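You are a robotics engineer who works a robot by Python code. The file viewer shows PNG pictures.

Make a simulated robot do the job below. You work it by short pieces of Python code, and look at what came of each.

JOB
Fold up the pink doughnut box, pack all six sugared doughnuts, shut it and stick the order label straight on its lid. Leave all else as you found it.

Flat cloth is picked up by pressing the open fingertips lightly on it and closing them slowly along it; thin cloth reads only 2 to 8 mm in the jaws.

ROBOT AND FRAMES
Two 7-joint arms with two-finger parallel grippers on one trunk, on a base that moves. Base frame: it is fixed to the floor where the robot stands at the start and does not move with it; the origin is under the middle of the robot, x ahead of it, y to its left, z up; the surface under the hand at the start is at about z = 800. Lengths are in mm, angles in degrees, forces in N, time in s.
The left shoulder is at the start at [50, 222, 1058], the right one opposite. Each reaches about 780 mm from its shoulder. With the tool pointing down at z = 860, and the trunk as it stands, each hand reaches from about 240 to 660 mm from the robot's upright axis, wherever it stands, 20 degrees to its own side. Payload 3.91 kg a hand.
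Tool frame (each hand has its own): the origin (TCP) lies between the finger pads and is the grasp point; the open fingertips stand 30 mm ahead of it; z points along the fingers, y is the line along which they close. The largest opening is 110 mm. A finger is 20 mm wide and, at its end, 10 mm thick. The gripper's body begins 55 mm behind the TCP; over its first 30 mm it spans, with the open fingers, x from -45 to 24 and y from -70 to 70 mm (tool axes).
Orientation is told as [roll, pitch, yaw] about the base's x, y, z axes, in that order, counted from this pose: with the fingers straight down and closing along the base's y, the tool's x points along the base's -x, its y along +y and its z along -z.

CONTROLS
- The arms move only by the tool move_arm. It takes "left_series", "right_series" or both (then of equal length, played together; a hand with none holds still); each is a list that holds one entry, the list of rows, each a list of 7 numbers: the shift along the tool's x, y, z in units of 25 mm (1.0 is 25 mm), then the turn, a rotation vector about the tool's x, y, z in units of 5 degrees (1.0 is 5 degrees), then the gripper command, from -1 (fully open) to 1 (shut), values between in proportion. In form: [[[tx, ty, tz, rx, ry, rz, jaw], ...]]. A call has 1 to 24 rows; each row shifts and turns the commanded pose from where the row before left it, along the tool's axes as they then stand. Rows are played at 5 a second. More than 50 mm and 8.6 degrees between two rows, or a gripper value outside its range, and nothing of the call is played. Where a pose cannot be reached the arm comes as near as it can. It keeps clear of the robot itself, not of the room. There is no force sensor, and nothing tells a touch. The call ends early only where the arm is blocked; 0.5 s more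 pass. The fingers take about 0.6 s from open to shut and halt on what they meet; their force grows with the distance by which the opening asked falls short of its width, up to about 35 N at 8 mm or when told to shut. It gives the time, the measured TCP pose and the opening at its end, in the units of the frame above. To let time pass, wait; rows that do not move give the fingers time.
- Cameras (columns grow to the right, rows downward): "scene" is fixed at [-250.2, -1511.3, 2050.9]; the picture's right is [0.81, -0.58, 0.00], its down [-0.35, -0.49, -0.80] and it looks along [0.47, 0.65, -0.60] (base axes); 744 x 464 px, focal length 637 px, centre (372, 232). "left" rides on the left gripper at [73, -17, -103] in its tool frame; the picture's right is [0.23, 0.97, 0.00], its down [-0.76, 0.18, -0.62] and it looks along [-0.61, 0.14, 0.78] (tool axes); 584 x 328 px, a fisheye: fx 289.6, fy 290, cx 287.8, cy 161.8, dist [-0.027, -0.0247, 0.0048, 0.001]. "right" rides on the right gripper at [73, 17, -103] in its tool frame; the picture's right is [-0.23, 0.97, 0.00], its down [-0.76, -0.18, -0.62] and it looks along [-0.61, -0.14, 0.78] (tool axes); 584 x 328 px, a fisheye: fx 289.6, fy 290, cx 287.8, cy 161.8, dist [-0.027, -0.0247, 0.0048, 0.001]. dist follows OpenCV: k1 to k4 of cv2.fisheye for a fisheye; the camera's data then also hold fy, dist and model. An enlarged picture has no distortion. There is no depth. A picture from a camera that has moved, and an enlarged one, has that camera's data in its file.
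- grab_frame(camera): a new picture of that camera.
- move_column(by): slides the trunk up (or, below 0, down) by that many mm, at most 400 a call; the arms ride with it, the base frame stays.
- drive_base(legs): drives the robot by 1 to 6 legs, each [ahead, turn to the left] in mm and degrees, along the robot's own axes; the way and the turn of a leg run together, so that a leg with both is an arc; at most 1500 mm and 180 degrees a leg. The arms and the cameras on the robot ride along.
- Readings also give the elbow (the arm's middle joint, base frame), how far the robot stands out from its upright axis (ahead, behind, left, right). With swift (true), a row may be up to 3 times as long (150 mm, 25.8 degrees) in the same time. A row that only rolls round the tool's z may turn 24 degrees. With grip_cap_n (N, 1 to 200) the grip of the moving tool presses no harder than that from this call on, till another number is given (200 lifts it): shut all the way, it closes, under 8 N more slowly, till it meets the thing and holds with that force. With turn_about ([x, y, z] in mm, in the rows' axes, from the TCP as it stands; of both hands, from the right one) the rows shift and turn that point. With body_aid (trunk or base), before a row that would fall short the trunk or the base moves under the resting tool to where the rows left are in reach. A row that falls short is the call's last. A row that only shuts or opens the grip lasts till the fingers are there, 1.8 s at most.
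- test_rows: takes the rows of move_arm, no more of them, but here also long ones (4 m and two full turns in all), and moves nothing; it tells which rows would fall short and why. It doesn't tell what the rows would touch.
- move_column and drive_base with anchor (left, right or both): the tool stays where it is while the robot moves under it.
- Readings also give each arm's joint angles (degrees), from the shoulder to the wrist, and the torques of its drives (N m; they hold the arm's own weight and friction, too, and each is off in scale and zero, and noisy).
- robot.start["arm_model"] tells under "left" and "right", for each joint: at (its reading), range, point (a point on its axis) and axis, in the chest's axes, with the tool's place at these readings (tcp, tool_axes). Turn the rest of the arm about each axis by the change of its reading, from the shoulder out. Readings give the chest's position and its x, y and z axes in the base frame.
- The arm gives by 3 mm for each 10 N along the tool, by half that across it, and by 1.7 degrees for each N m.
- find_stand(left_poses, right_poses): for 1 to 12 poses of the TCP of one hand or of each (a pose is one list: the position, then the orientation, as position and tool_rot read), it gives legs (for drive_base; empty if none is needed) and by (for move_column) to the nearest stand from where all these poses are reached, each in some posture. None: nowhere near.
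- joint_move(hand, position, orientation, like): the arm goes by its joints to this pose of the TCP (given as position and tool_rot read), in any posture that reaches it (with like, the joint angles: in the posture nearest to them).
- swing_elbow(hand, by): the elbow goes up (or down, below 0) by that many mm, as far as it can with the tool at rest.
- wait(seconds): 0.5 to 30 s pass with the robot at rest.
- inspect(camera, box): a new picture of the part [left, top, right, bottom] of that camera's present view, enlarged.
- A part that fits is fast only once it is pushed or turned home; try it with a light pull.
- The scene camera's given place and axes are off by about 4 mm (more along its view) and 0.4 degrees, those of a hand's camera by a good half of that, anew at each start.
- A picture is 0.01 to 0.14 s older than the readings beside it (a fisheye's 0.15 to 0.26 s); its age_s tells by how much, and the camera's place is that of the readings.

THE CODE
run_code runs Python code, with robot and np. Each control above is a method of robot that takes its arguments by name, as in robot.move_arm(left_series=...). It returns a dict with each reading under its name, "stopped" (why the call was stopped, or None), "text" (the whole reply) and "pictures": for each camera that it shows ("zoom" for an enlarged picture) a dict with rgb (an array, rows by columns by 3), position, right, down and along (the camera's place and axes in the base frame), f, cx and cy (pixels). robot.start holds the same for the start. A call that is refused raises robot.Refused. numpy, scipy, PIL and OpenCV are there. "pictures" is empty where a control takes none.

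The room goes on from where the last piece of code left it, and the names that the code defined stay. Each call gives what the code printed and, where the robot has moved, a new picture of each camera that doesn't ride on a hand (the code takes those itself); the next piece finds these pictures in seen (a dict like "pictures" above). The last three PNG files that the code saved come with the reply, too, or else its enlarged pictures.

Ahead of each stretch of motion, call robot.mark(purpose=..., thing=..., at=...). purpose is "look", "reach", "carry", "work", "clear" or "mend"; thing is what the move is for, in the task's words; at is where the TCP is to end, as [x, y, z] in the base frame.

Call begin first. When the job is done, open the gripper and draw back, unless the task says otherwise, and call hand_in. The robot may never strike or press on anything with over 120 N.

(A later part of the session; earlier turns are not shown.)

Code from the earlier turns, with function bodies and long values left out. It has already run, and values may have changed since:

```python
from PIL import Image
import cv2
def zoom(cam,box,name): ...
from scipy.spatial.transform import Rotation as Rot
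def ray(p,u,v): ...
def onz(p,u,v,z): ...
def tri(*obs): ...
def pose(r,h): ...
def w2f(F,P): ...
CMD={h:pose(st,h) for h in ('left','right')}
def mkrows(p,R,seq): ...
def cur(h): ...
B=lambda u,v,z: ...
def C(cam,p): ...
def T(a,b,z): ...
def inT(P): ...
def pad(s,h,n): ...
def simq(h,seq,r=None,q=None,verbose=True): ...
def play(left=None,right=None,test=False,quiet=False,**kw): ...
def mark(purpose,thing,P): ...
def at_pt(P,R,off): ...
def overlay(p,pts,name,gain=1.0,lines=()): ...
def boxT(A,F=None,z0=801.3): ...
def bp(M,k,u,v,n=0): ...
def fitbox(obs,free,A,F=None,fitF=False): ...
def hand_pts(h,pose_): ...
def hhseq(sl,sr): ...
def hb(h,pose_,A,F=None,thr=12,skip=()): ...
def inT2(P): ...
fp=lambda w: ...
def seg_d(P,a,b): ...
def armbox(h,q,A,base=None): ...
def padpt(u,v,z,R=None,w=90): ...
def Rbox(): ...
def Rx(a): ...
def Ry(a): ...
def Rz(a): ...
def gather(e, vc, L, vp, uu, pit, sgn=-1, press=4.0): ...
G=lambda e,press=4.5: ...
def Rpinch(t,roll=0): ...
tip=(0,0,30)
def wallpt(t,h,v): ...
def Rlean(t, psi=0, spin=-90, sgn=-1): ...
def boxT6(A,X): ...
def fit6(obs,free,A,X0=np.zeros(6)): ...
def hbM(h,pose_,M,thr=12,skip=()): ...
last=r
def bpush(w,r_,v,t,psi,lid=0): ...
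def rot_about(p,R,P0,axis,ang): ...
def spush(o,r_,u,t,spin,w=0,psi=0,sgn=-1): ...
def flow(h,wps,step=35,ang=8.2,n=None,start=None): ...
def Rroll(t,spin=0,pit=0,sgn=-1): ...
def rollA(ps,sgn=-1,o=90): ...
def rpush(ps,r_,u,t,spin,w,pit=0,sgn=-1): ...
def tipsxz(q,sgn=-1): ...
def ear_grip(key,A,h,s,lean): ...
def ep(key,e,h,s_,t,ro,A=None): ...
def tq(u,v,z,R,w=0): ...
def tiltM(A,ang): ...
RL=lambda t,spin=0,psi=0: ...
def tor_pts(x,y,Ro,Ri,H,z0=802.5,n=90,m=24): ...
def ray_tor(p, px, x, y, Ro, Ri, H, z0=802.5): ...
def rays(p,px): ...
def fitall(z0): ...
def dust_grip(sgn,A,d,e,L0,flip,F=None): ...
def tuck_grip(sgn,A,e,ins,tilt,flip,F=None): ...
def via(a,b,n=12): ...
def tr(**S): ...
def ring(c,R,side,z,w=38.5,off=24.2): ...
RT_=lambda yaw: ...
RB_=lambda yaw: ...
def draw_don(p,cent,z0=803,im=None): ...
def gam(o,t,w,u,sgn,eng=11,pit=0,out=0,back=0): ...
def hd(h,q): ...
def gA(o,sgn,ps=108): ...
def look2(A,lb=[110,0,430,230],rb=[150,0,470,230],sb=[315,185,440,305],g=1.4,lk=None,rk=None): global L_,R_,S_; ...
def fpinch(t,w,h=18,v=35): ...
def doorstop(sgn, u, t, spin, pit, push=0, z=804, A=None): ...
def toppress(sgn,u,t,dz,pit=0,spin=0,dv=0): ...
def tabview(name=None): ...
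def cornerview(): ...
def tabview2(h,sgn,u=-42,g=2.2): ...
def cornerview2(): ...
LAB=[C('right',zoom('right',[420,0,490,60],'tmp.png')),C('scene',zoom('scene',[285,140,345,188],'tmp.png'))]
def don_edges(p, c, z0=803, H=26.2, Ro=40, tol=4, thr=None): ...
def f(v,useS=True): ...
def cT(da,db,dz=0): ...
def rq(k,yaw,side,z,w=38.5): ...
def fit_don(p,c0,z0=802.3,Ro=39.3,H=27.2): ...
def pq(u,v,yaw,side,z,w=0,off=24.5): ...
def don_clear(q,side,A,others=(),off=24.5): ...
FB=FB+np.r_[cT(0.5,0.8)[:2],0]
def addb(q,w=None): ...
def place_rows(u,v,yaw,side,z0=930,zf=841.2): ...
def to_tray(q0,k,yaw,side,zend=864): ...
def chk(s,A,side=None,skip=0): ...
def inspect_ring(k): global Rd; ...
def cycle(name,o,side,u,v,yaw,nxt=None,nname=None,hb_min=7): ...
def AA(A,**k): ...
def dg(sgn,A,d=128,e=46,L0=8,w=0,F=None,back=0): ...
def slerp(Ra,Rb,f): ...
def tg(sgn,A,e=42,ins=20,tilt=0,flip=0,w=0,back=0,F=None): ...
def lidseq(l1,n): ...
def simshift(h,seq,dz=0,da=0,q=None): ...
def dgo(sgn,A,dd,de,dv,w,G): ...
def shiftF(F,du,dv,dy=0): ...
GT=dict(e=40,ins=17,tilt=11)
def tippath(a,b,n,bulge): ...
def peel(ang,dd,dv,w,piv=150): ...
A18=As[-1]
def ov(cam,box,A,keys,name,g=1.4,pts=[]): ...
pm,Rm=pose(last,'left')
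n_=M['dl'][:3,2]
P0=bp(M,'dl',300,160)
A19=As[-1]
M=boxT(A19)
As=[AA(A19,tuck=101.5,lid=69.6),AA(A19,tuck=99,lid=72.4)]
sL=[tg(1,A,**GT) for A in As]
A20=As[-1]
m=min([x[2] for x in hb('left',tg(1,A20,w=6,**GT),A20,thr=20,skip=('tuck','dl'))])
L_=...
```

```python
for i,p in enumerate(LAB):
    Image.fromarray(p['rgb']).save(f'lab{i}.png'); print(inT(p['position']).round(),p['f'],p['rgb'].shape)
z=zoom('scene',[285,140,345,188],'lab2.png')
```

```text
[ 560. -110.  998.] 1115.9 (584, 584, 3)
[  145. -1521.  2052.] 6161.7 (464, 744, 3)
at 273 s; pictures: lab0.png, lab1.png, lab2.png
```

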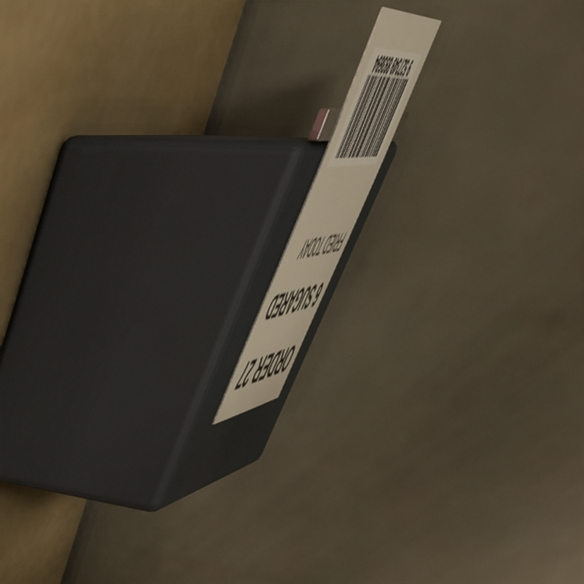

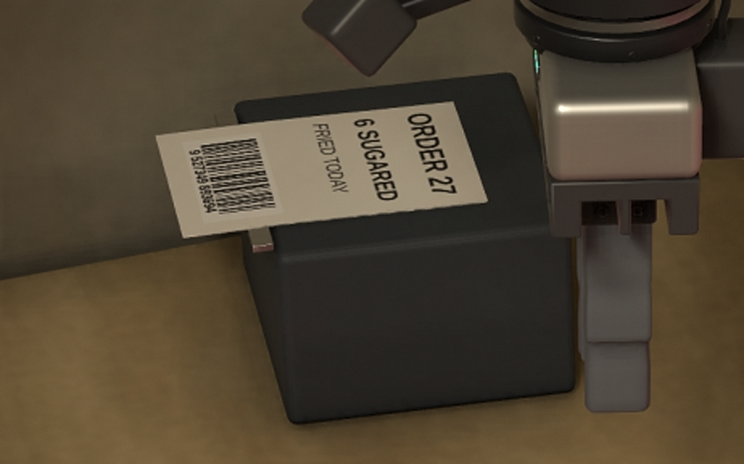

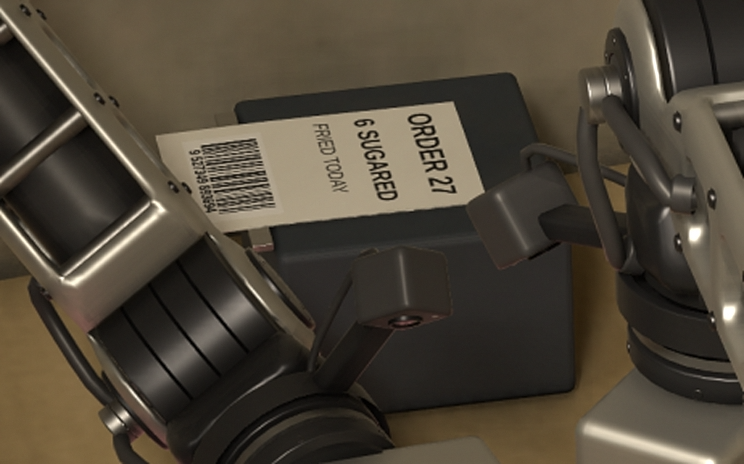

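```python
print('corrected?',[ 'corr' in p for p in LAB], LAB[0].keys())
a_,b_=LAB
LC={}
for k,(p1,p2) in dict(nr=((382,7),(184,238)),nl=((441,21),(156,135)),fr=((213,424),(487,202)),fl=((278,398),(453,101)),bar=((320,109),(252,246)),dtop=((305,140),(278,256)),dbot=((65,138),(290,422))).items():
    X,e=tri((a_,*p1),(b_,*p2)); LC[k]=X; print(k,inT(X).round(1),np.round(e,1))
print(np.linalg.norm(LC['nr']-LC['nl']),np.linalg.norm(LC['fr']-LC['fl']),np.linalg.norm(LC['nr']-LC['fr']),np.linalg.norm(LC['nl']-LC['fl']))
for z0 in (880,885,890):
    P=[inT(onz(b_,*px,z0)) for px in ((184,238),(156,135),(453,101),(487,202))]; print(z0,np.round(P,1).tolist())
```

```text
corrected? [False, False] dict_keys(['position', 'right', 'down', 'along', 'f', 'cx', 'cy', 'age_s', 'rgb'])
nr [600.7 402.6 873.4] [1.1 1.1]
nl [611.  479.  873.4] [1.2 1.2]
fr [714.1 390.5 872.6] [0.7 0.7]
fl [724.7 466.2 872.9] [0.9 0.9]
bar [624.4 396.1 868.7] [1.2 1.2]
dtop [630.2 381.6 871.4] [1.3 1.3]
dbot [630.9 381.9 798.6] [1.1 1.1]
77.08436299670066 76.45592350686798 114.05320748006154 114.45040324652707
880 [[599.3, 392.5, 880.0], [609.6, 468.6, 880.0], [722.1, 454.1, 880.0], [711.3, 378.3, 880.0]]
885 [[597.4, 384.4, 885.0], [607.7, 460.1, 885.0], [719.6, 445.6, 885.0], [708.9, 370.2, 885.0]]
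890 [[595.4, 376.2, 890.0], [605.7, 451.6, 890.0], [717.2, 437.2, 890.0], [706.4, 362.1, 890.0]]
at 273 s; pictures: none, as the robot has not moved
```

```python
z=zoom('scene',[522,345,568,392],'zc.png')
def Rlab(yawT,pit):
    f=cT(np.cos(np.radians(yawT)),np.sin(np.radians(yawT)),0); zz=f*np.cos(np.radians(pit))+np.array([0,0,-np.sin(np.radians(pit))]); x=np.cross(f,[0,0,1.]); return np.stack([x,np.cross(zz,x),zz],1)
Lc=(LC['nr']+LC['nl'])/2; Ld=(LC['fr']+LC['fl'])/2-Lc; Ld[2]=0; Ld/=np.linalg.norm(Ld); yawL=np.degrees(np.arctan2(Ld[1],Ld[0]))+14.7; print(yawL,inT(Lc))
pL,RL,_=cur('left'); out=(pL-40*RL[:,2],RL,10)
for psi in (0,6,14):
    Rg=Rlab(yawL+psi,2); g=(at_pt(Lc+18*Ld,Rg,tip),Rg,16); preg=(g[0]-45*Rg[:,2],Rg,24)
    s=[out]+via(out,preg,14)+[g]
    Rp=Rlab(FB[2]+14.7+psi,18); pl=(at_pt(B(-37,-18,900),Rp,tip),Rp,0); lift=(g[0]+[0,0,50]-30*Ld,Rg,0)
    s2=[lift]+via(lift,(pl[0]+[0,0,30],Rp,0),8)+[pl]
    oo=simq('left',s+s2,verbose=False); print('psi',psi)
    for i in (0,5,10,14,15,16,20,25): print('  ',oo[i][0].round(),'elbow',oo[i][1].round(),'wrist',oo[i][2].round(),round(oo[i][4],1))
    tr(left=s); tr(left=s[::2]+s2)
```

```text
-6.291533578901355 [605.88 440.84 873.4 ]
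psi 0
   [  83.   51. -129.   99. -158.  -44.   46.] elbow [ 404.  411. 1140.] wrist [562. 276. 940.] 0.0
   [  85.   77. -128.  111. -166.  -24.   19.] elbow [ 277.  457. 1157.] wrist [474. 359. 970.] 0.1
   [  68.   90. -119.  108. -121.  -30.  -58.] elbow [ 210.  457. 1160.] wrist [396. 417. 942.] 0.0
   [  60.   84. -124.   91. -101.  -61.  -89.] elbow [ 233.  458. 1142.] wrist [361. 468. 883.] 0.0
   [  62.   78. -122.   87.  -98.  -57.  -89.] elbow [ 260.  456. 1130.] wrist [405. 463. 881.] 0.0
   [  67.   91. -120.   99. -105.  -51.  -88.] elbow [ 203.  456. 1162.] wrist [375. 466. 931.] 0.1
   [  63.   56. -116.  132.  -41.  -79. -159.] elbow [ 359.  422. 1087.] wrist [419. 167. 965.] 0.0
   [  52.   -5. -101.   95.  -19. -105. -172.] elbow [480. 156. 993.] wrist [ 471. -131.  968.] 0.0
every row is in reach
every row is in reach
psi 6
   [  83.   51. -129.   99. -158.  -44.   46.] elbow [ 404.  411. 1140.] wrist [562. 276. 940.] 0.0
   [  85.   78. -128.  113. -166.  -20.   19.] elbow [ 274.  458. 1157.] wrist [470. 351. 974.] 0.1
   [  63.   90. -115.  112. -106.  -28.  -72.] elbow [ 208.  457. 1161.] wrist [391. 398. 946.] 0.0
   [  56.   84. -120.   96.  -92.  -61.  -98.] elbow [ 231.  457. 1141.] wrist [359. 440. 883.] 0.0
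   [  58.   79. -118.   92.  -89.  -57.  -98.] elbow [ 256.  456. 1128.] wrist [404. 440. 881.] 0.0
   [  62.   91. -116.  103.  -93.  -51.  -98.] elbow [ 202.  456. 1163.] wrist [374. 443. 931.] 0.0
   [  58.   52. -111.  132.  -38.  -87. -162.] elbow [ 370.  409. 1067.] wrist [421. 144. 965.] 0.0
   [  49.   -8.  -98.   90.  -21. -108. -173.] elbow [471. 136. 984.] wrist [ 476. -152.  968.] 0.0
every row is in reach
every row is in reach
psi 14
   [  83.   51. -129.   99. -158.  -44.   46.] elbow [ 404.  411. 1140.] wrist [562. 276. 940.] 0.0
   [  84.   78. -126.  116. -165.  -15.   19.] elbow [ 271.  458. 1157.] wrist [466. 340. 979.] 0.0
   [  49.   90. -101.  117.  -83.  -28.  -94.] elbow [ 209.  457. 1160.] wrist [388. 371. 950.] 0.0
   [  42.   83. -106.  102.  -80.  -63. -110.] elbow [ 228.  456. 1133.] wrist [361. 403. 883.] 0.0
   [  45.   79. -103.   97.  -78.  -58. -110.] elbow [ 248.  454. 1119.] wrist [406. 409. 881.] 0.0
   [  47.   90. -102.  108.  -79.  -55. -111.] elbow [ 206.  457. 1160.] wrist [376. 413. 931.] 0.0
   [  46.   47.  -98.  130.  -38.  -94. -169.] elbow [ 363.  390. 1026.] wrist [428. 115. 965.] 0.0
   [  42.  -13.  -91.   82.  -30. -110. -177.] elbow [447. 106. 964.] wrist [ 487. -180.  968.] 0.0
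every row is in reach
left hand would fall short: row 16, 17 (row 16: joint 6, 7 at its end (1 is at the shoulder); short by 44.0 mm and 2.0 degrees; another posture of the arm reaches the last pose; with body_aid the robot looks for a place from which the rows are in reach)
at 273 s; pictures: scene, zc.png
```

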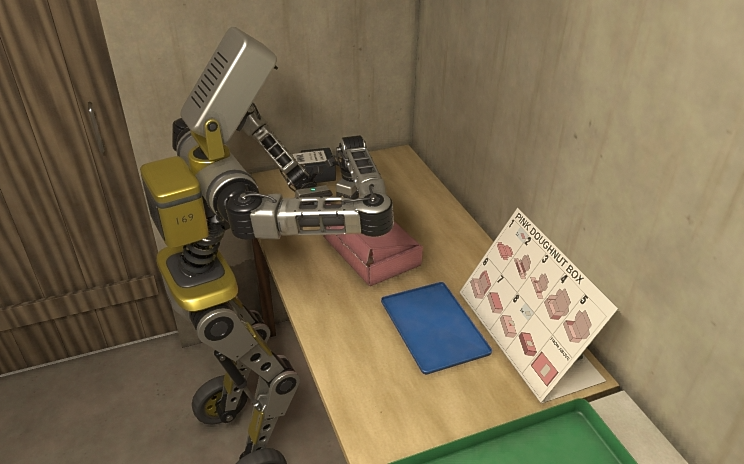

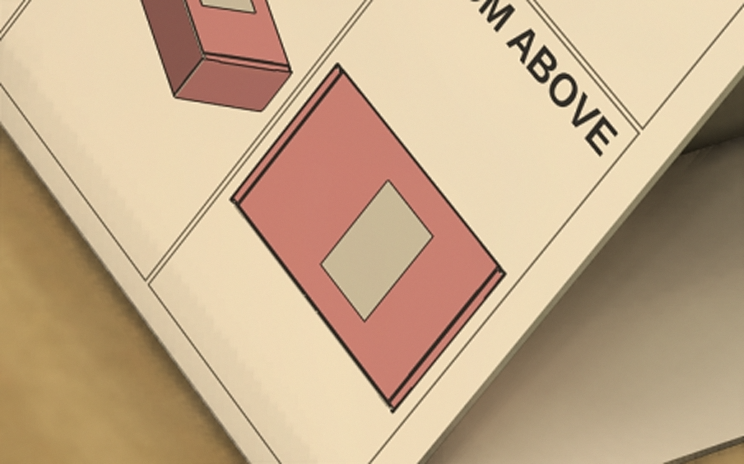

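```python
H_=cv2.getPerspectiveTransform(np.float32([(339,64),(506,274),(393,411),(231,200)]),np.float32([(93.3,142),(93.3,-142),(-93.3,-142),(-93.3,142)]))
q_=cv2.perspectiveTransform(np.float32([[(389,180),(433,237),(365,322),(320,264)]]),H_)[0]; print(q_.round(1),q_.mean(0))
for psi,dy,pit in ((0,0,10),(0,4,18),(0,-4,18),(0,0,28),(4,3,12),(4,3,22)):
    Rg=Rlab(yawL+psi,2); g=(at_pt(Lc+18*Ld,Rg,tip),Rg,16); preg=(g[0]-45*Rg[:,2],Rg,24)
    s=[out]+via(out,preg,8)+[g]
    Rp=Rlab(FB[2]+14.7+psi+dy,pit); pl=(at_pt(B(-45,-18,890),Rp,tip),Rp,0); lift=(g[0]+[0,0,50]-30*Ld,Rg,0)
    s2=[lift]+via(lift,(pl[0]+[0,0,30],Rp,0),8)+[pl,(pl[0]-40*Rp[:,2],Rp,0)]
    print(psi,dy,pit,end=' '); tr(left=s+s2)
```

```text
[[ 57.6  18.9]
 [ 56.7 -57. ]
 [-58.2 -58.1]
 [-58.3  19.9]] [ -0.54 -19.05]
0 0 10 every row is in reach
0 4 18 every row is in reach
0 -4 18 every row is in reach
0 0 28 every row is in reach
4 3 12 every row is in reach
4 3 22 every row is in reach
at 273 s; pictures: scene
```

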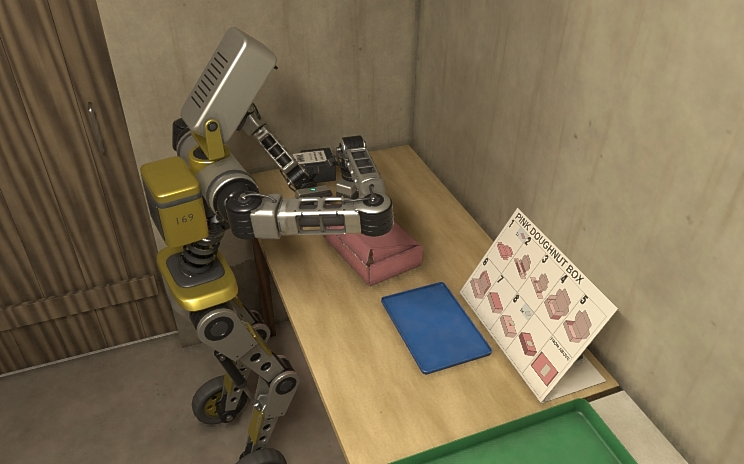

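```python
Rp_=RB_(-60)
def lidtouch(A,d,v,R,pen=0):
    M=boxT(A); P=bp(M,'lid',164.6+d,v); n=-M['lid'][:3,2]; n=n*np.sign(n[2])
    cs=[R@np.array([sx*9,sy*9,0]) for sx in(1,-1) for sy in(1,-1)]; h=max(-(c@n) for c in cs)+1.3-pen
    return (at_pt(P+np.array([0,0,h/n[2]]),R,tip),R,0)
q=lidtouch(A20,156,-15,Rp_,1.0); print(w2f(FB,q[0]).round(1),hb('right',q,A20,thr=10))
sR=flow('right',[(q[0]+[0,0,14],Rp_,0)],step=30)+[q]
pL,RL,_=cur('left'); outn=RL[:,1]
op=(pL+1.5*outn,RL,7.5); o1=(op[0]-14*RL[:,2],RL,7.5); o2=(op[0]-42*RL[:,2],RL,7.5)
print(w2f(FB,op[0])-w2f(FB,pL),hb('left',op,A20,thr=5),hb('left',o2,A20,thr=15),hhseq([op],sR))
mark('reach','lid of the box',q[0]); play(right=sR,quiet=True)
mark('clear','tuck flap of the lid',o2[0]); play(left=[op,op,o1,o2])
S_=ov('scene',[345,235,400,290],A20,['lid','tuck','f','dr'],'zs.png',1.3)
R_=ov('right',[200,0,400,200],A20,['tuck','f'],'zr.png',1.2)
L_=ov('left',[180,20,400,220],A20,['tuck','dl','f','ol'],'zl.png',1.6)
```

```text
[-56.  -15.  957.1] [('tip+', 'lid', 1.8), ('tip-', 'lid', -0.3), ('tip-', 'tuck', 7.3)]
[-1.48  0.    0.24] [('tip+', 'tuck', 3.9), ('tip-', 'tuck', 0.9), ('tip-', 'dl', -1.7), ('fin-', 'dl', 3.7)] [('tip-', 'ol', 14.0), ('tip-', 'sl', 14.1)] (112.8, 'L tip-', 'R tip+', 2)
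t 275.2 stopped None base [ 207.4 -122.9   -5.3 1180.5]
  left T [591.9  94.9 901.8] rot [ 39.5  75.6 125.7] w 7.4 | err T [ 0.8  1.4 -2.5] [ 0.2 -0.   0.5] | q [  82.   51. -130.   98. -158.  -44.   45.] elbow [ 400.  411. 1142.]
  right T [655.7 -91.5 957.2] rot [  0.   -0.1 -63.1] w 0.1 | err T [-0.7 -0.6  0.1] [-0.1 -0.   0.3] | q [ 88.  32. -94. 105. -93.  86. -49.] elbow [ 597. -377. 1170.]
at 275 s; pictures: scene, zs.png, zr.png, zl.png
```

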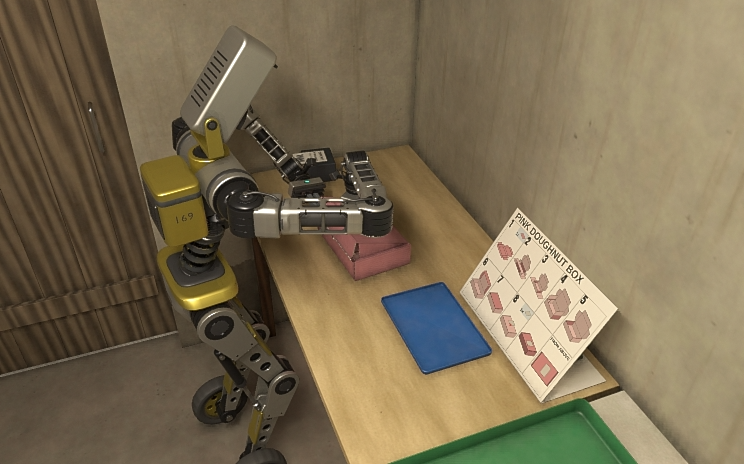

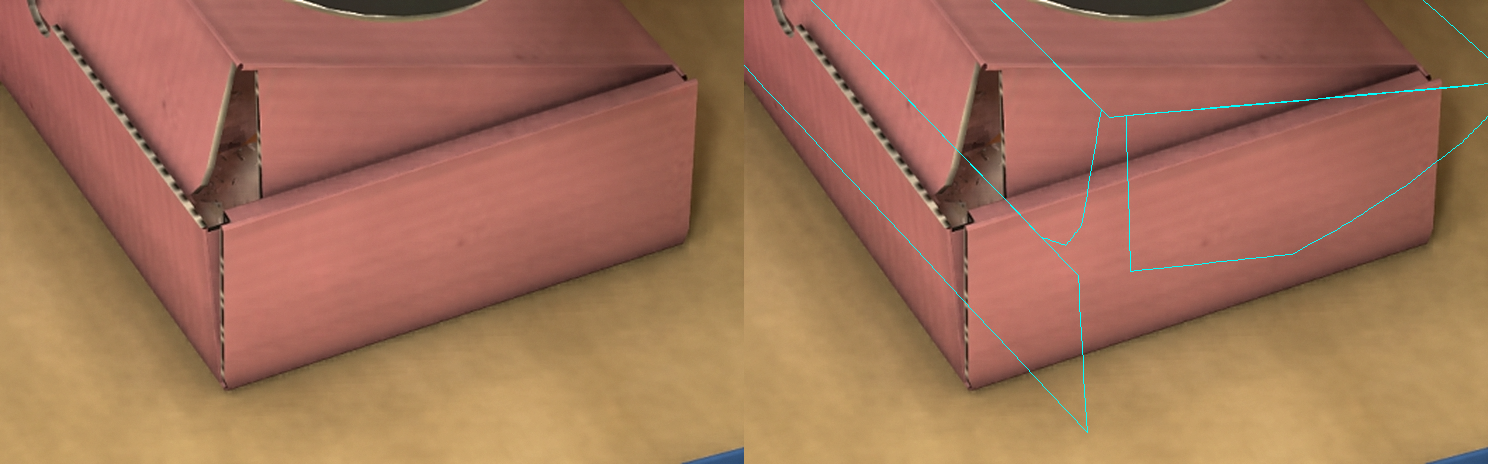

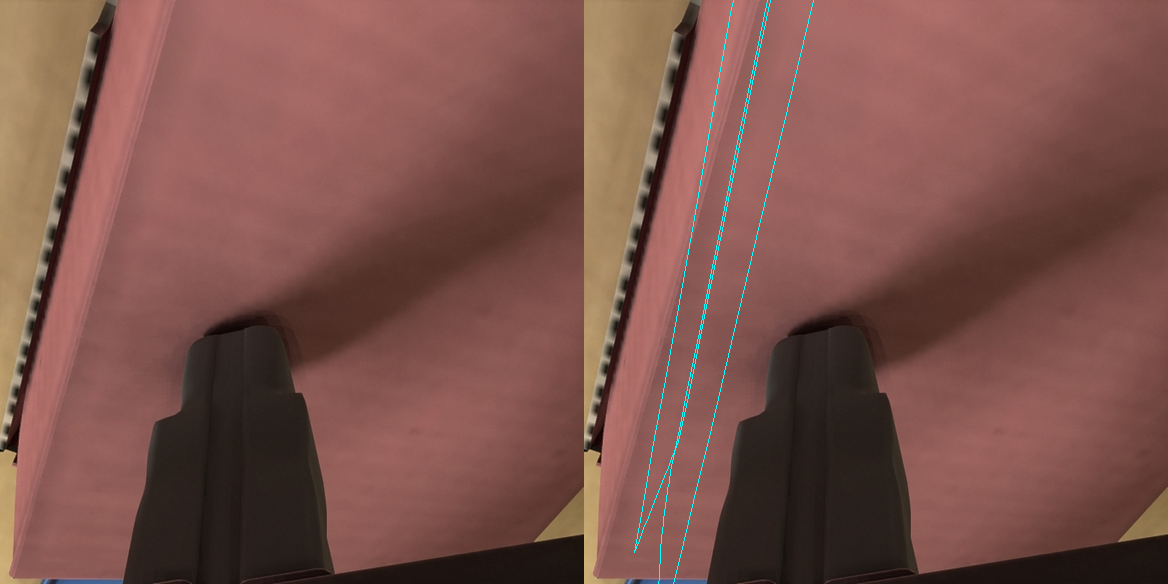

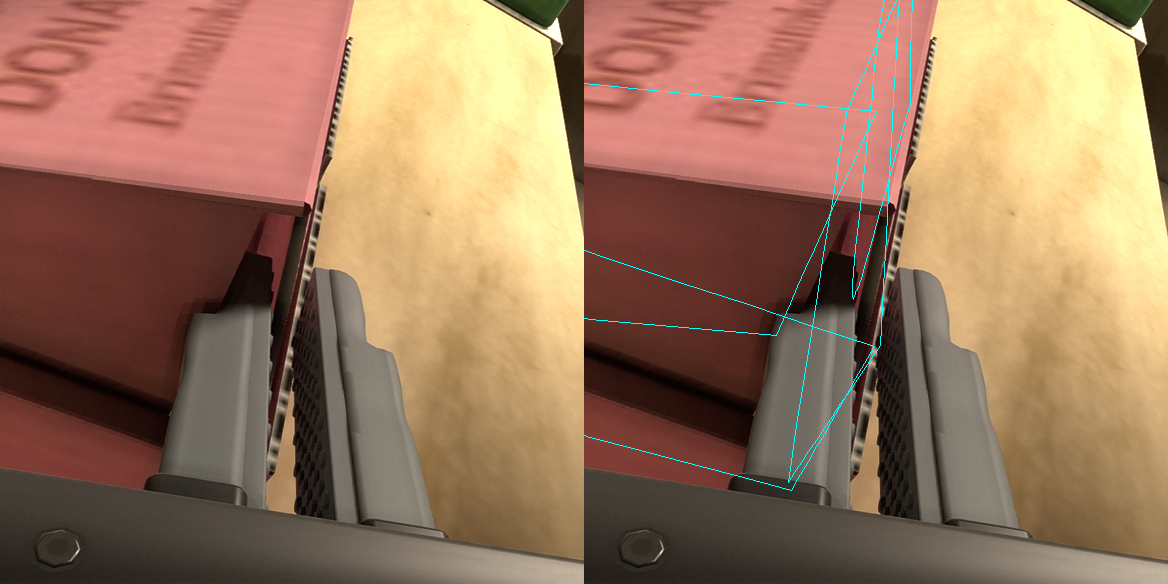

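```python
zl=zoom('left',[220,80,340,200],'zl.png'); L_=C('left',zl); Image.fromarray(cv2.resize(cv2.convertScaleAbs(zl['rgb'],alpha=2.4),None,fx=1.6,fy=1.6,interpolation=cv2.INTER_CUBIC)).save('zl.png')
obs=[(S_,'orr',(-93.3,-140.7),(227,388)),(S_,'orr',(93.3,-140.7),(687,243)),(S_,'orr',(93.3,-215),(696,82)),(S_,'orr',(-93.3,-215),(224,229)),(S_,'lid',(344,-130),(241,67)),(S_,'f',(-164.4,-138),(207,229))]
A21,F21=fitbox(obs,['lid','f'],A20,fitF=True)
print({k:np.round(v,1) for k,v in last.items() if 'torq' in k})
```

```text
{'lid': 71.9, 'f': 85.8} F(T) [693.9 -35. ] 5.24 res mm [-1.7  0.9  0.5 -0.6  0.5 -0.6 -1.3 -0.6  1.9  0.6  0.1  0.2]
{'left_joint torques': array([10.5,  1.1,  4.9,  1.3,  0.4, -0.9,  0.1]), 'right_joint torques': array([11.8,  0.4,  5.7, -0.2, -0.1,  0. ,  0.1])}
at 275 s; pictures: zl.png
```

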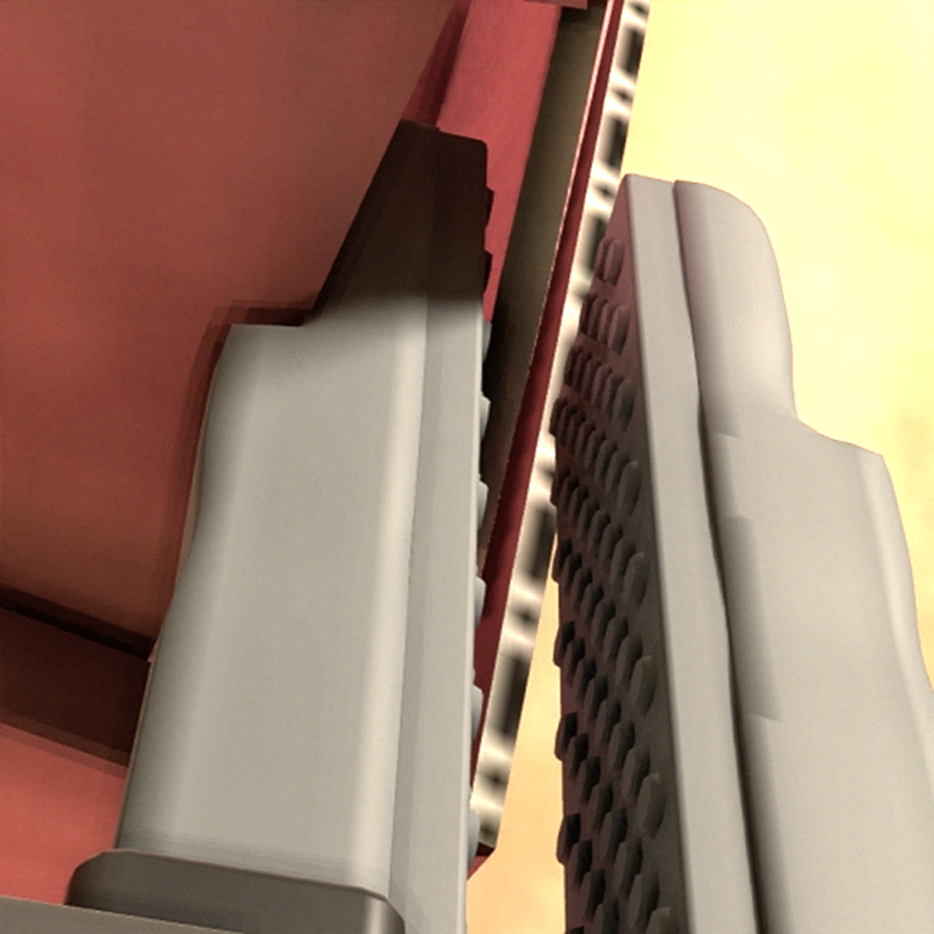

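```python
pm,Rm=pose(last,'left'); Mx=boxT(A21,F21)
def intool(P): return Rm.T@(P-pm)
ol=intool(L_['position'])
def atz(px,z0,k=0.19):
    dl=Rm.T@ray(L_,px[0]/1.6,px[1]/1.6); t=(z0-k*(ol[0]-10)-ol[2])/(dl[2]+k*dl[0]); return (ol+t*dl).round(1)
for z0 in (4.5,7.5):
    print('z0',z0,'dust edge',[atz(px,z0) for px in ((452,0),(400,120),(300,325),(152,660))])
    print('   tuck inner',[atz(px,z0+7.5) for px in ((558,10),(520,190),(495,320))],'outer',[atz(px,z0+7.5) for px in ((603,10),(545,300),(490,540))])
print('finger pad line',[atz(px,z) for px,z in (((486,145),30),((476,320),5))])
for k,uv in (('dl',(337,130)),('dl',(314,194.5)),('tuck',(344,125)),('tuck',(392,125)),('f',(-164.4,138)),('f',(-164.4,100)),('sl',(-89,215))): print(k,uv,intool(bp(Mx,k,*uv)).round(1))
print(hb('left',(pm,Rm,7.4),A21,F21,thr=20))
FBs=FB.copy(); FB[:]=F21
L2=ov('left',[130,0,450,260],A21,['tuck','dl','f','ol','lid'],'zl2.png',1.6)
R_=ov('right',[130,0,450,260],A21,['tuck','f','lid','orr'],'zr.png',1.2)
```

```text
z0 4.5 dust edge [array([ 30.8, -10.6,   0.6]), array([ 23.4, -11.8,   1.9]), array([  8.8, -14.8,   4.7]), array([-22. , -20.1,  10.6])]
   tuck inner [array([28.3, -4.6,  8.5]), array([16.7, -4. , 10.7]), array([ 7.2, -3.3, 12.5])] outer [array([28.9, -2.3,  8.4]), array([ 9.4, -0.8, 12.1]), array([-11.2,   0.4,  16. ])]
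z0 7.5 dust edge [array([ 29.5, -10.4,   3.8]), array([ 21.9, -11.6,   5.2]), array([  6.8, -14.7,   8.1]), array([-24.9, -20.2,  14.1])]
   tuck inner [array([27.1, -4.2, 11.8]), array([15.1, -3.6, 14. ]), array([ 5.3, -2.9, 15.9])] outer [array([27.7, -1.9, 11.6]), array([ 7.6, -0.3, 15.5]), array([-13.6,   0.9,  19.5])]
finger pad line [array([ 9.9, -4.7, 30. ]), array([11.4, -5.2,  4.7])]
dl (337, 130) [ 31.4 -12.9   4.7]
dl (314, 194.5) [-34.9 -25.   16.9]
tuck (344, 125) [33.3 -5.5  8.6]
tuck (392, 125) [-14.   -5.1  17.1]
f (-164.4, 138) [-28.2   2.7   5.4]
f (-164.4, 100) [-21.5   7.   42.6]
sl (-89, 215) [-25.6  -5.1   3.1]
[('tip+', 'f', 12.3), ('tip-', 'f', 15.2), ('fin+', 'f', 16.7), ('fin-', 'f', 17.8), ('tip-', 'lid', 19.8), ('fin-', 'lid', 18.9), ('tip+', 'tuck', 5.9), ('tip-', 'tuck', -2.9), ('fin+', 'tuck', 14.1), ('fin-', 'tuck', 11.1), ('tip+', 'efl', 18.6), ('tip-', 'efl', 15.4), ('fin+', 'efl', 18.6), ('fin-', 'efl', 15.3), ('tip+', 'dl', 18.9), ('tip-', 'dl', 1.8), ('fin-', 'dl', 7.1), ('tip+', 'ol', 15.7), ('tip-', 'ol', 12.6), ('fin+', 'ol', 15.0), ('fin-', 'ol', 11.3), ('tip+', 'sl', 16.6), ('tip-', 'sl', 12.5), ('fin+', 'sl', 16.0), ('fin-', 'sl', 11.4), ('tip+', 'il', 17.4), ('tip-', 'il', 13.5), ('fin+', 'il', 18.9), ('fin-', 'il', 15.5)]
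at 275 s; pictures: zl2.png, zr.png
```

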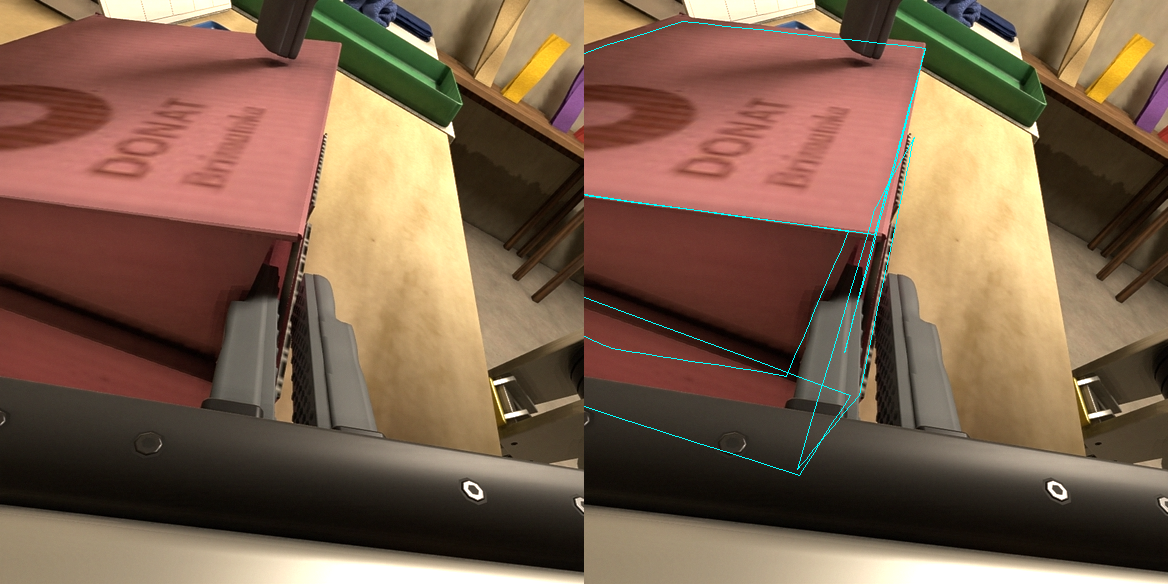

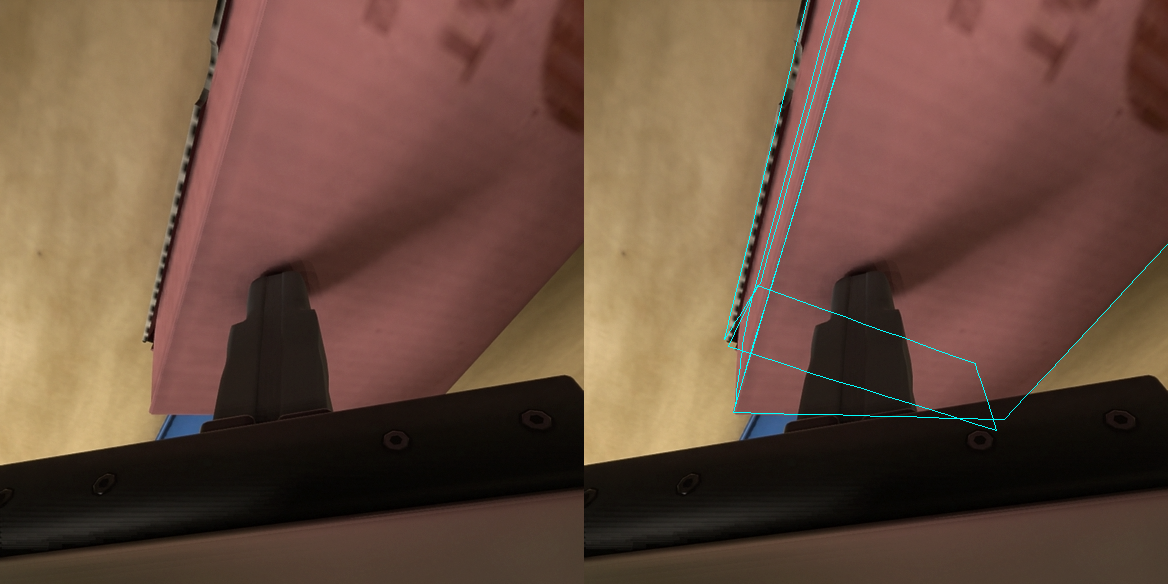

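```python
A21['tuck']=96.5
pL,RL,_=cur('left')
d1=(pL+RL@np.array([-8.0,-0.2,0]),RL,7.5); d2=(d1[0]-9*RL[:,2],RL,7.5)
dm=pm-pL
print(hb('left',(d1[0]+dm,Rm,7.4),A21,thr=8))
mark('mend','tuck flap of the lid',d2[0]); play(left=[d1,d1,d2])
zl=zoom('left',[220,80,340,200],'zl.png'); L_=C('left',zl); Image.fromarray(cv2.resize(cv2.convertScaleAbs(zl['rgb'],alpha=2.4),None,fx=1.6,fy=1.6,interpolation=cv2.INTER_CUBIC)).save('zl.png')
S_=ov('scene',[335,230,405,290],A21,['lid','tuck','f','orr'],'zs.png',1.3)
```

```text
[('tip+', 'f', 4.4), ('tip+', 'tuck', 3.8), ('tip-', 'tuck', -1.1), ('tip-', 'efl', 7.5), ('tip-', 'dl', 3.0), ('tip-', 'ol', 4.6), ('fin+', 'ol', 7.7), ('fin-', 'ol', 4.6), ('tip-', 'sl', 4.7), ('fin-', 'sl', 4.6), ('tip-', 'il', 5.7)]
t 276.2 stopped None base [ 207.4 -123.    -5.3 1180.5]
  left T [588.4 104.  896.6] rot [ 39.5  75.6 125.6] w 7.4 | err T [ 0.   0.5 -1.6] [ 0.2 -0.   0.4] | q [  82.   51. -130.   97. -158.  -46.   45.] elbow [ 401.  415. 1139.]
  right T [655.7 -91.5 957.2] rot [  0.   -0.1 -63.1] w 0.1 | err T [-0.7 -0.6  0.1] [-0.1 -0.   0.3] | q [ 88.  32. -94. 105. -93.  86. -49.] elbow [ 597. -377. 1170.]
at 276 s; pictures: scene, zl.png, zs.png
```

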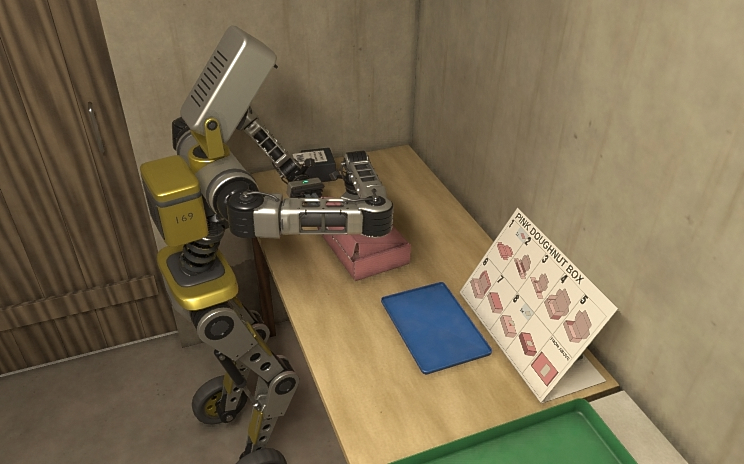

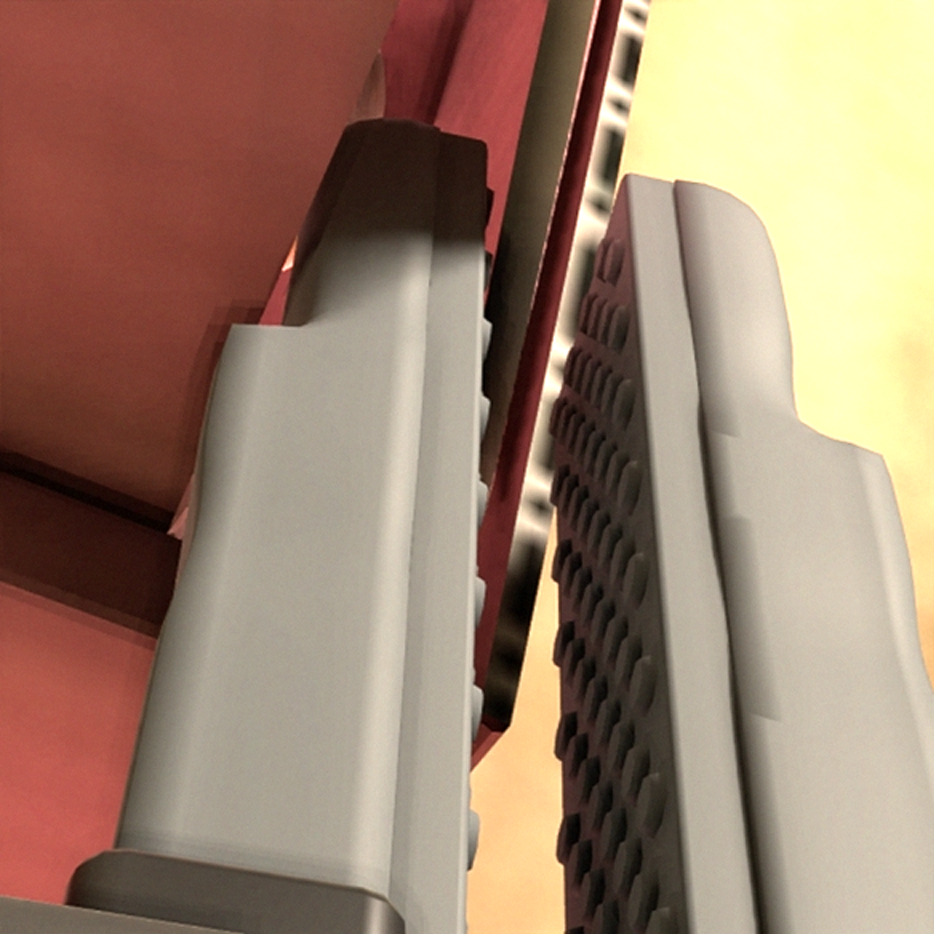

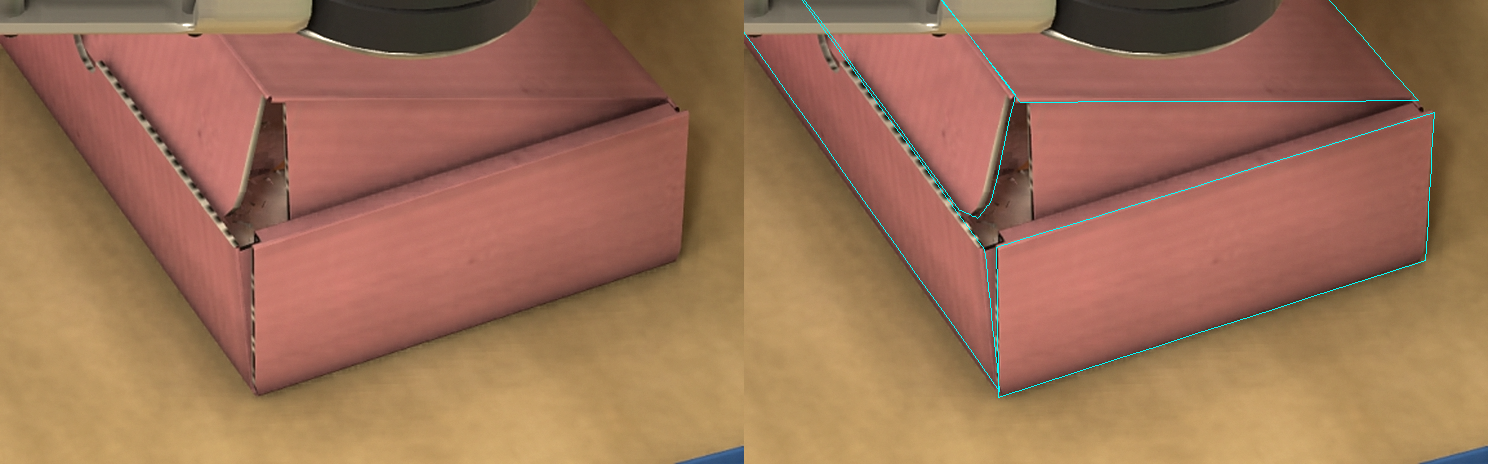

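```python
pL,RL,_=cur('left')
e1=(pL-14*RL[:,2],RL,7.5); e2=(pL-34*RL[:,2],RL,7.5)
mark('clear','tuck flap of the lid',e2[0]); play(left=[e1,e2])
L_=ov('left',[130,0,450,260],A21,['tuck','dl','f','ol','lid'],'zl.png',1.6)
S_=ov('scene',[335,230,405,290],A21,['lid','tuck','f','orr'],'zs.png',1.3)
```

```text
t 277.1 stopped None base [ 207.4 -123.2   -5.3 1180.5]
  left T [583.7 138.2 904.4] rot [ 39.6  75.6 125.7] w 7.4 | err T [ 0.9  1.8 -0.3] [0.2 0.  0.4] | q [  85.   56. -133.   96. -161.  -50.   47.] elbow [ 382.  425. 1150.]
  right T [655.7 -91.7 957.2] rot [  0.   -0.1 -63.1] w 0.1 | err T [-0.7 -0.8  0.1] [-0.1 -0.   0.3] | q [ 88.  32. -94. 105. -93.  86. -49.] elbow [ 597. -377. 1170.]
at 277 s; pictures: scene, zl.png, zs.png
```

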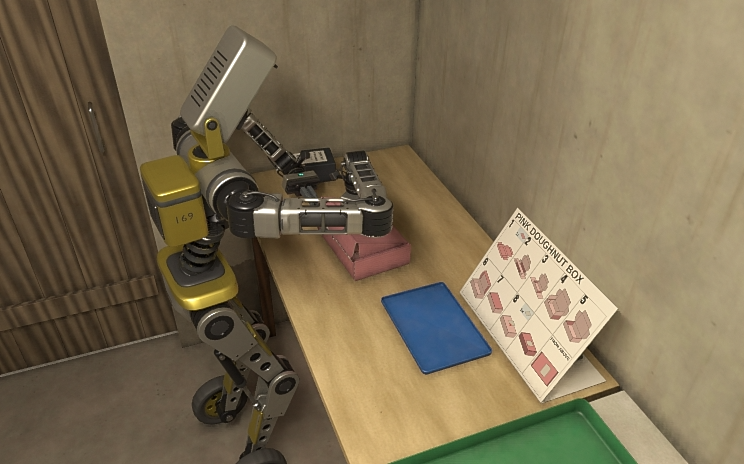

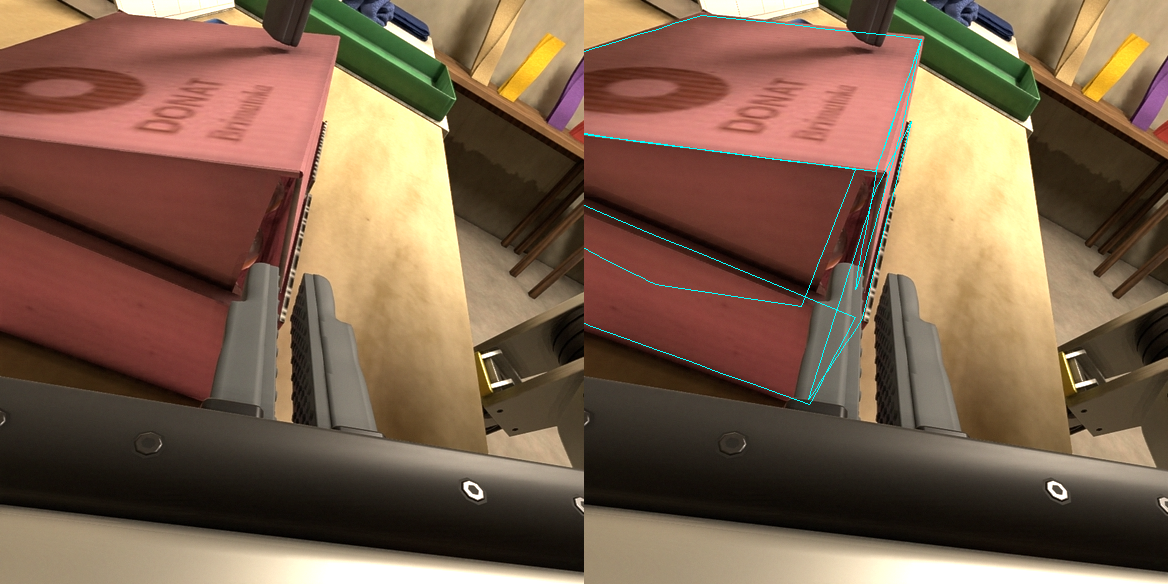

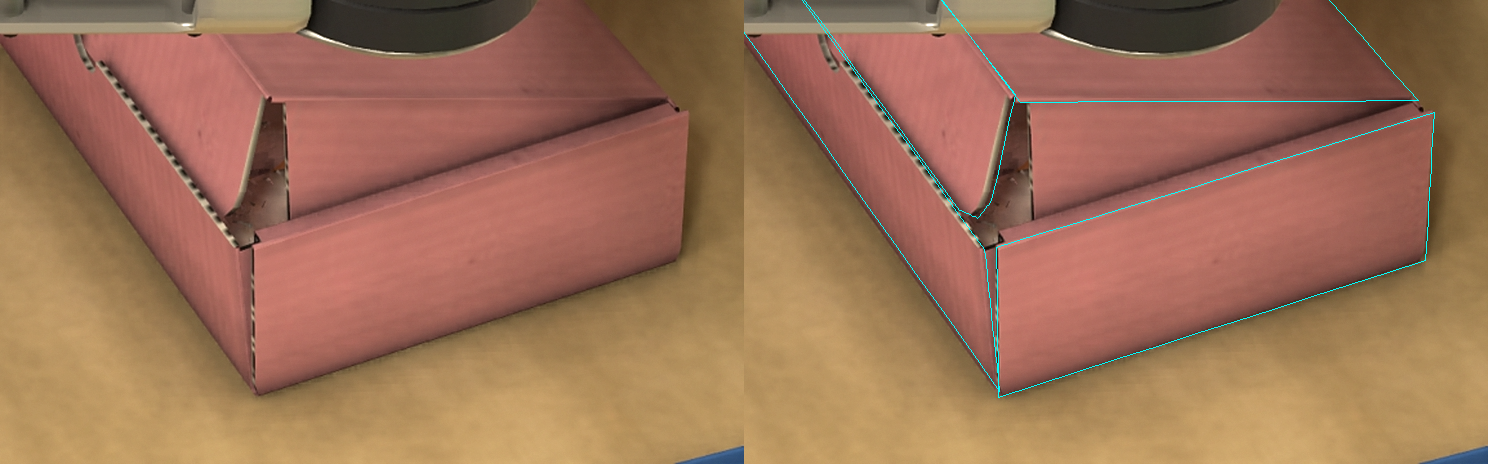

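```python
pR,RR,_=cur('right'); c=w2f(FB,pR); print(c.round(1))
d0=(92.2-c[0])/np.sin(np.radians(71.4))+3; print(d0)
lids=np.linspace(73,90.3,9); As=[AA(A21,lid=l,tuck=float(np.interp(l,[72,90],[96,90]))) for l in lids]
sR=[lidtouch(A,d0,c[1],RR,0.5) for A in As]
print([w2f(FB,q[0]).round(1) for q in sR[::4]])
PSI=4; Rg=Rlab(yawL+PSI,1); gLab=(at_pt(Lc+17*Ld,Rg,tip),Rg,20); preg=(gLab[0]-42*Rg[:,2],Rg,24)
pL,RL,_=cur('left')
ta=pL+RL@np.array(tip); Ra=slerp(RL,Rg,0.12); Rb=slerp(RL,Rg,0.85)
sL=flow('left',[(at_pt(ta+cT(-6,45,8),Ra,tip),Ra,10),(at_pt(T(566,395,893),Rb,tip),Rb,22),preg],step=40)
print(len(sL)); oo=simq('left',sL)
P=np.array([np.vstack(hand_pts('left',q)) for q in sL]); PT=inT2(P.reshape(-1,3)); print('hand max b',PT[:,1].max().round(),'min z',PT[:,2].min().round(),'max a where b>370',PT[PT[:,1]>370][:,0].max().round())
m=min([x[2] for q in sL for x in hb('left',q,A21,thr=40) if x[1]!='table']+[40]); print(m,hhseq(sL,sR))
t_=robot.test_rows(left_series=[mkrows(*CMD['left'],sL)],right_series=[mkrows(*CMD['right'],pad(sR,'right',len(sL)))])['text']; print(t_)
if m>6 and 'short' not in t_ and PT[:,1].max()<505 and PT[:,2].min()>810:
    mark('work','lid of the box',sR[-1][0]); play(left=sL,right=sR); A22=As[-1]
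    S_=ov('scene',[315,205,425,295],A22,['lid','f','orr','ol'],'zs.png',1.3)
    R_=ov('right',[100,0,480,300],A22,['f','lid','orr'],'zr.png',1.2)
    zl=zoom('left',[170,30,400,260],'zl.png'); L_=C('left',zl)
    Image.fromarray(np.hstack([cv2.convertScaleAbs(zl['rgb'],alpha=1.5),overlay(L_,[],None,gain=1.5,lines=[[LC[k] for k in ('nr','nl','fl','fr','nr')]])])).save('zl.png')
```

```text
[-42.5 -52.3 957.1]
145.07788263042406
[array([-46.1, -52.3, 952.7]), array([-51.1, -52.3, 929.4]), array([-52.8, -52.3, 905.6])]
14
 sim left qmin [  89.   62. -177.   92. -175.  -46.  -72.] qmax [ 144.  123. -135.  113. -138.  -21.   44.] elbow b [396. 459.] end elbow [ 128.  396. 1039.] sw 96 err 0.2
hand max b 492.0 min z 821.0 max a where b>370 582.0
40 (185.8, 'L tip+', 'R cam', 0)
left hand would fall short: row 4, 5 (row 4: joint 3, 5 at its end (1 is at the shoulder); short by 23.0 mm and 8.0 degrees; another posture of the arm reaches the last pose; with body_aid the robot looks for a place from which the rows are in reach)
at 277 s; pictures: scene
```

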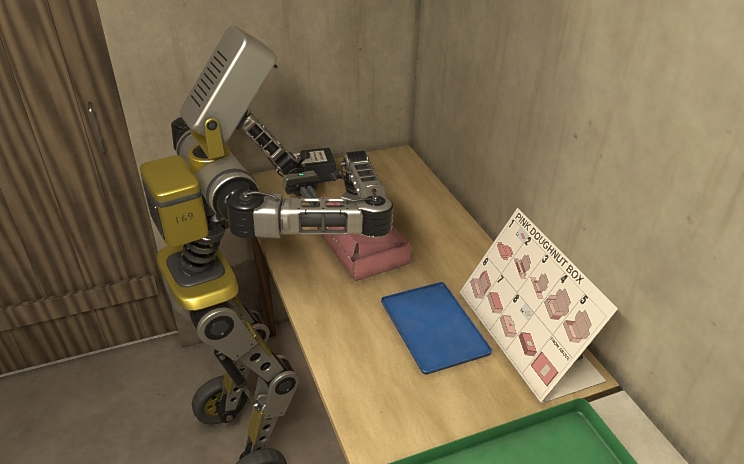

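```python
def mkpath(b1,f1,b2,f2,dz=0,pit=0):
    Ra=slerp(RL,Rg,f1); Rb=slerp(RL,Rg,f2)
    def pt(R,p): 
        z=R[:,2]; ax=np.cross([0,0,1.],z); ax/=np.linalg.norm(ax); return Rot.from_rotvec(ax*np.radians(p)).as_matrix()@R
    Ra=pt(Ra,pit*.6); Rb=pt(Rb,pit)
    return flow('left',[(at_pt(T(575,b1,903+dz),Ra,tip),Ra,12),(at_pt(T(568,b2,890+dz),Rb,tip),Rb,22),preg],step=42)
res={}
for args in [(170,.3,340,.9,0,0),(150,.3,300,.9,0,0),(170,.35,330,.95,0,-8),(160,.4,280,.95,0,0),(180,.25,380,.85,0,-10)]:
    s=mkpath(*args); oo=simq('left',s,verbose=False); Q=np.array([x[0] for x in oo])
    t_=robot.test_rows(left_series=[mkrows(*CMD['left'],s)])['text']
    PT=inT2(np.vstack([np.vstack(hand_pts('left',q)) for q in s])); m=min([x[2] for q in s for x in hb('left',q,A21,thr=40) if x[1]!='table']+[40])
    print(args,len(s),Q.min(0).round(),Q.max(0).round(),'end',Q[-1].round(),'b',PT[:,1].max().round(),'z',PT[:,2].min().round(),'box',m,t_[:90]); res[args]=s
```

```text
(170, 0.3, 340, 0.9, 0, 0) 15 [  65.   61. -134.   92. -170.  -65. -103.] [  92.   92. -122.  122.  -91.  -14.   43.] end [  65.   81. -132.   92.  -93.  -65.  -95.] b 492.0 z 821.0 box 30.2 every row is in reach
(150, 0.3, 300, 0.9, 0, 0) 16 [  42.   60. -133.   92. -167.  -62. -113.] [ 90.  88. -99. 126. -83. -10.  43.] end [  42.   83. -106.   92.  -96.  -62.  -95.] b 492.0 z 821.0 box 26.2 every row is in reach
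(170, 0.35, 330, 0.95, 0, -8) 17 [  48.   60. -133.   92. -164.  -68. -110.] [  87.   87. -111.  121.  -90.  -19.   42.] end [  51.   82. -116.   92.  -95.  -63.  -95.] b 492.0 z 821.0 box 27.7 every row is in reach
(160, 0.4, 280, 0.95, 0, 0) 17 [  18.   60. -133.   93. -166.  -59. -126.] [ 89.  86. -74. 129. -74.  -7.  42.] end [ 20.  83. -81.  93. -99. -59. -94.] b 492.0 z 821.0 box 25.1 every row is in reach
(180, 0.25, 380, 0.85, 0, -10) 15 [  64.   61. -133.   92. -164.  -65.  -95.] [  86.   90. -125.  112.  -93.  -29.   41.] end [  64.   81. -131.   92.  -93.  -65.  -95.] b 492.0 z 821.0 box 35.1 every row is in reach
at 277 s; pictures: scene
```

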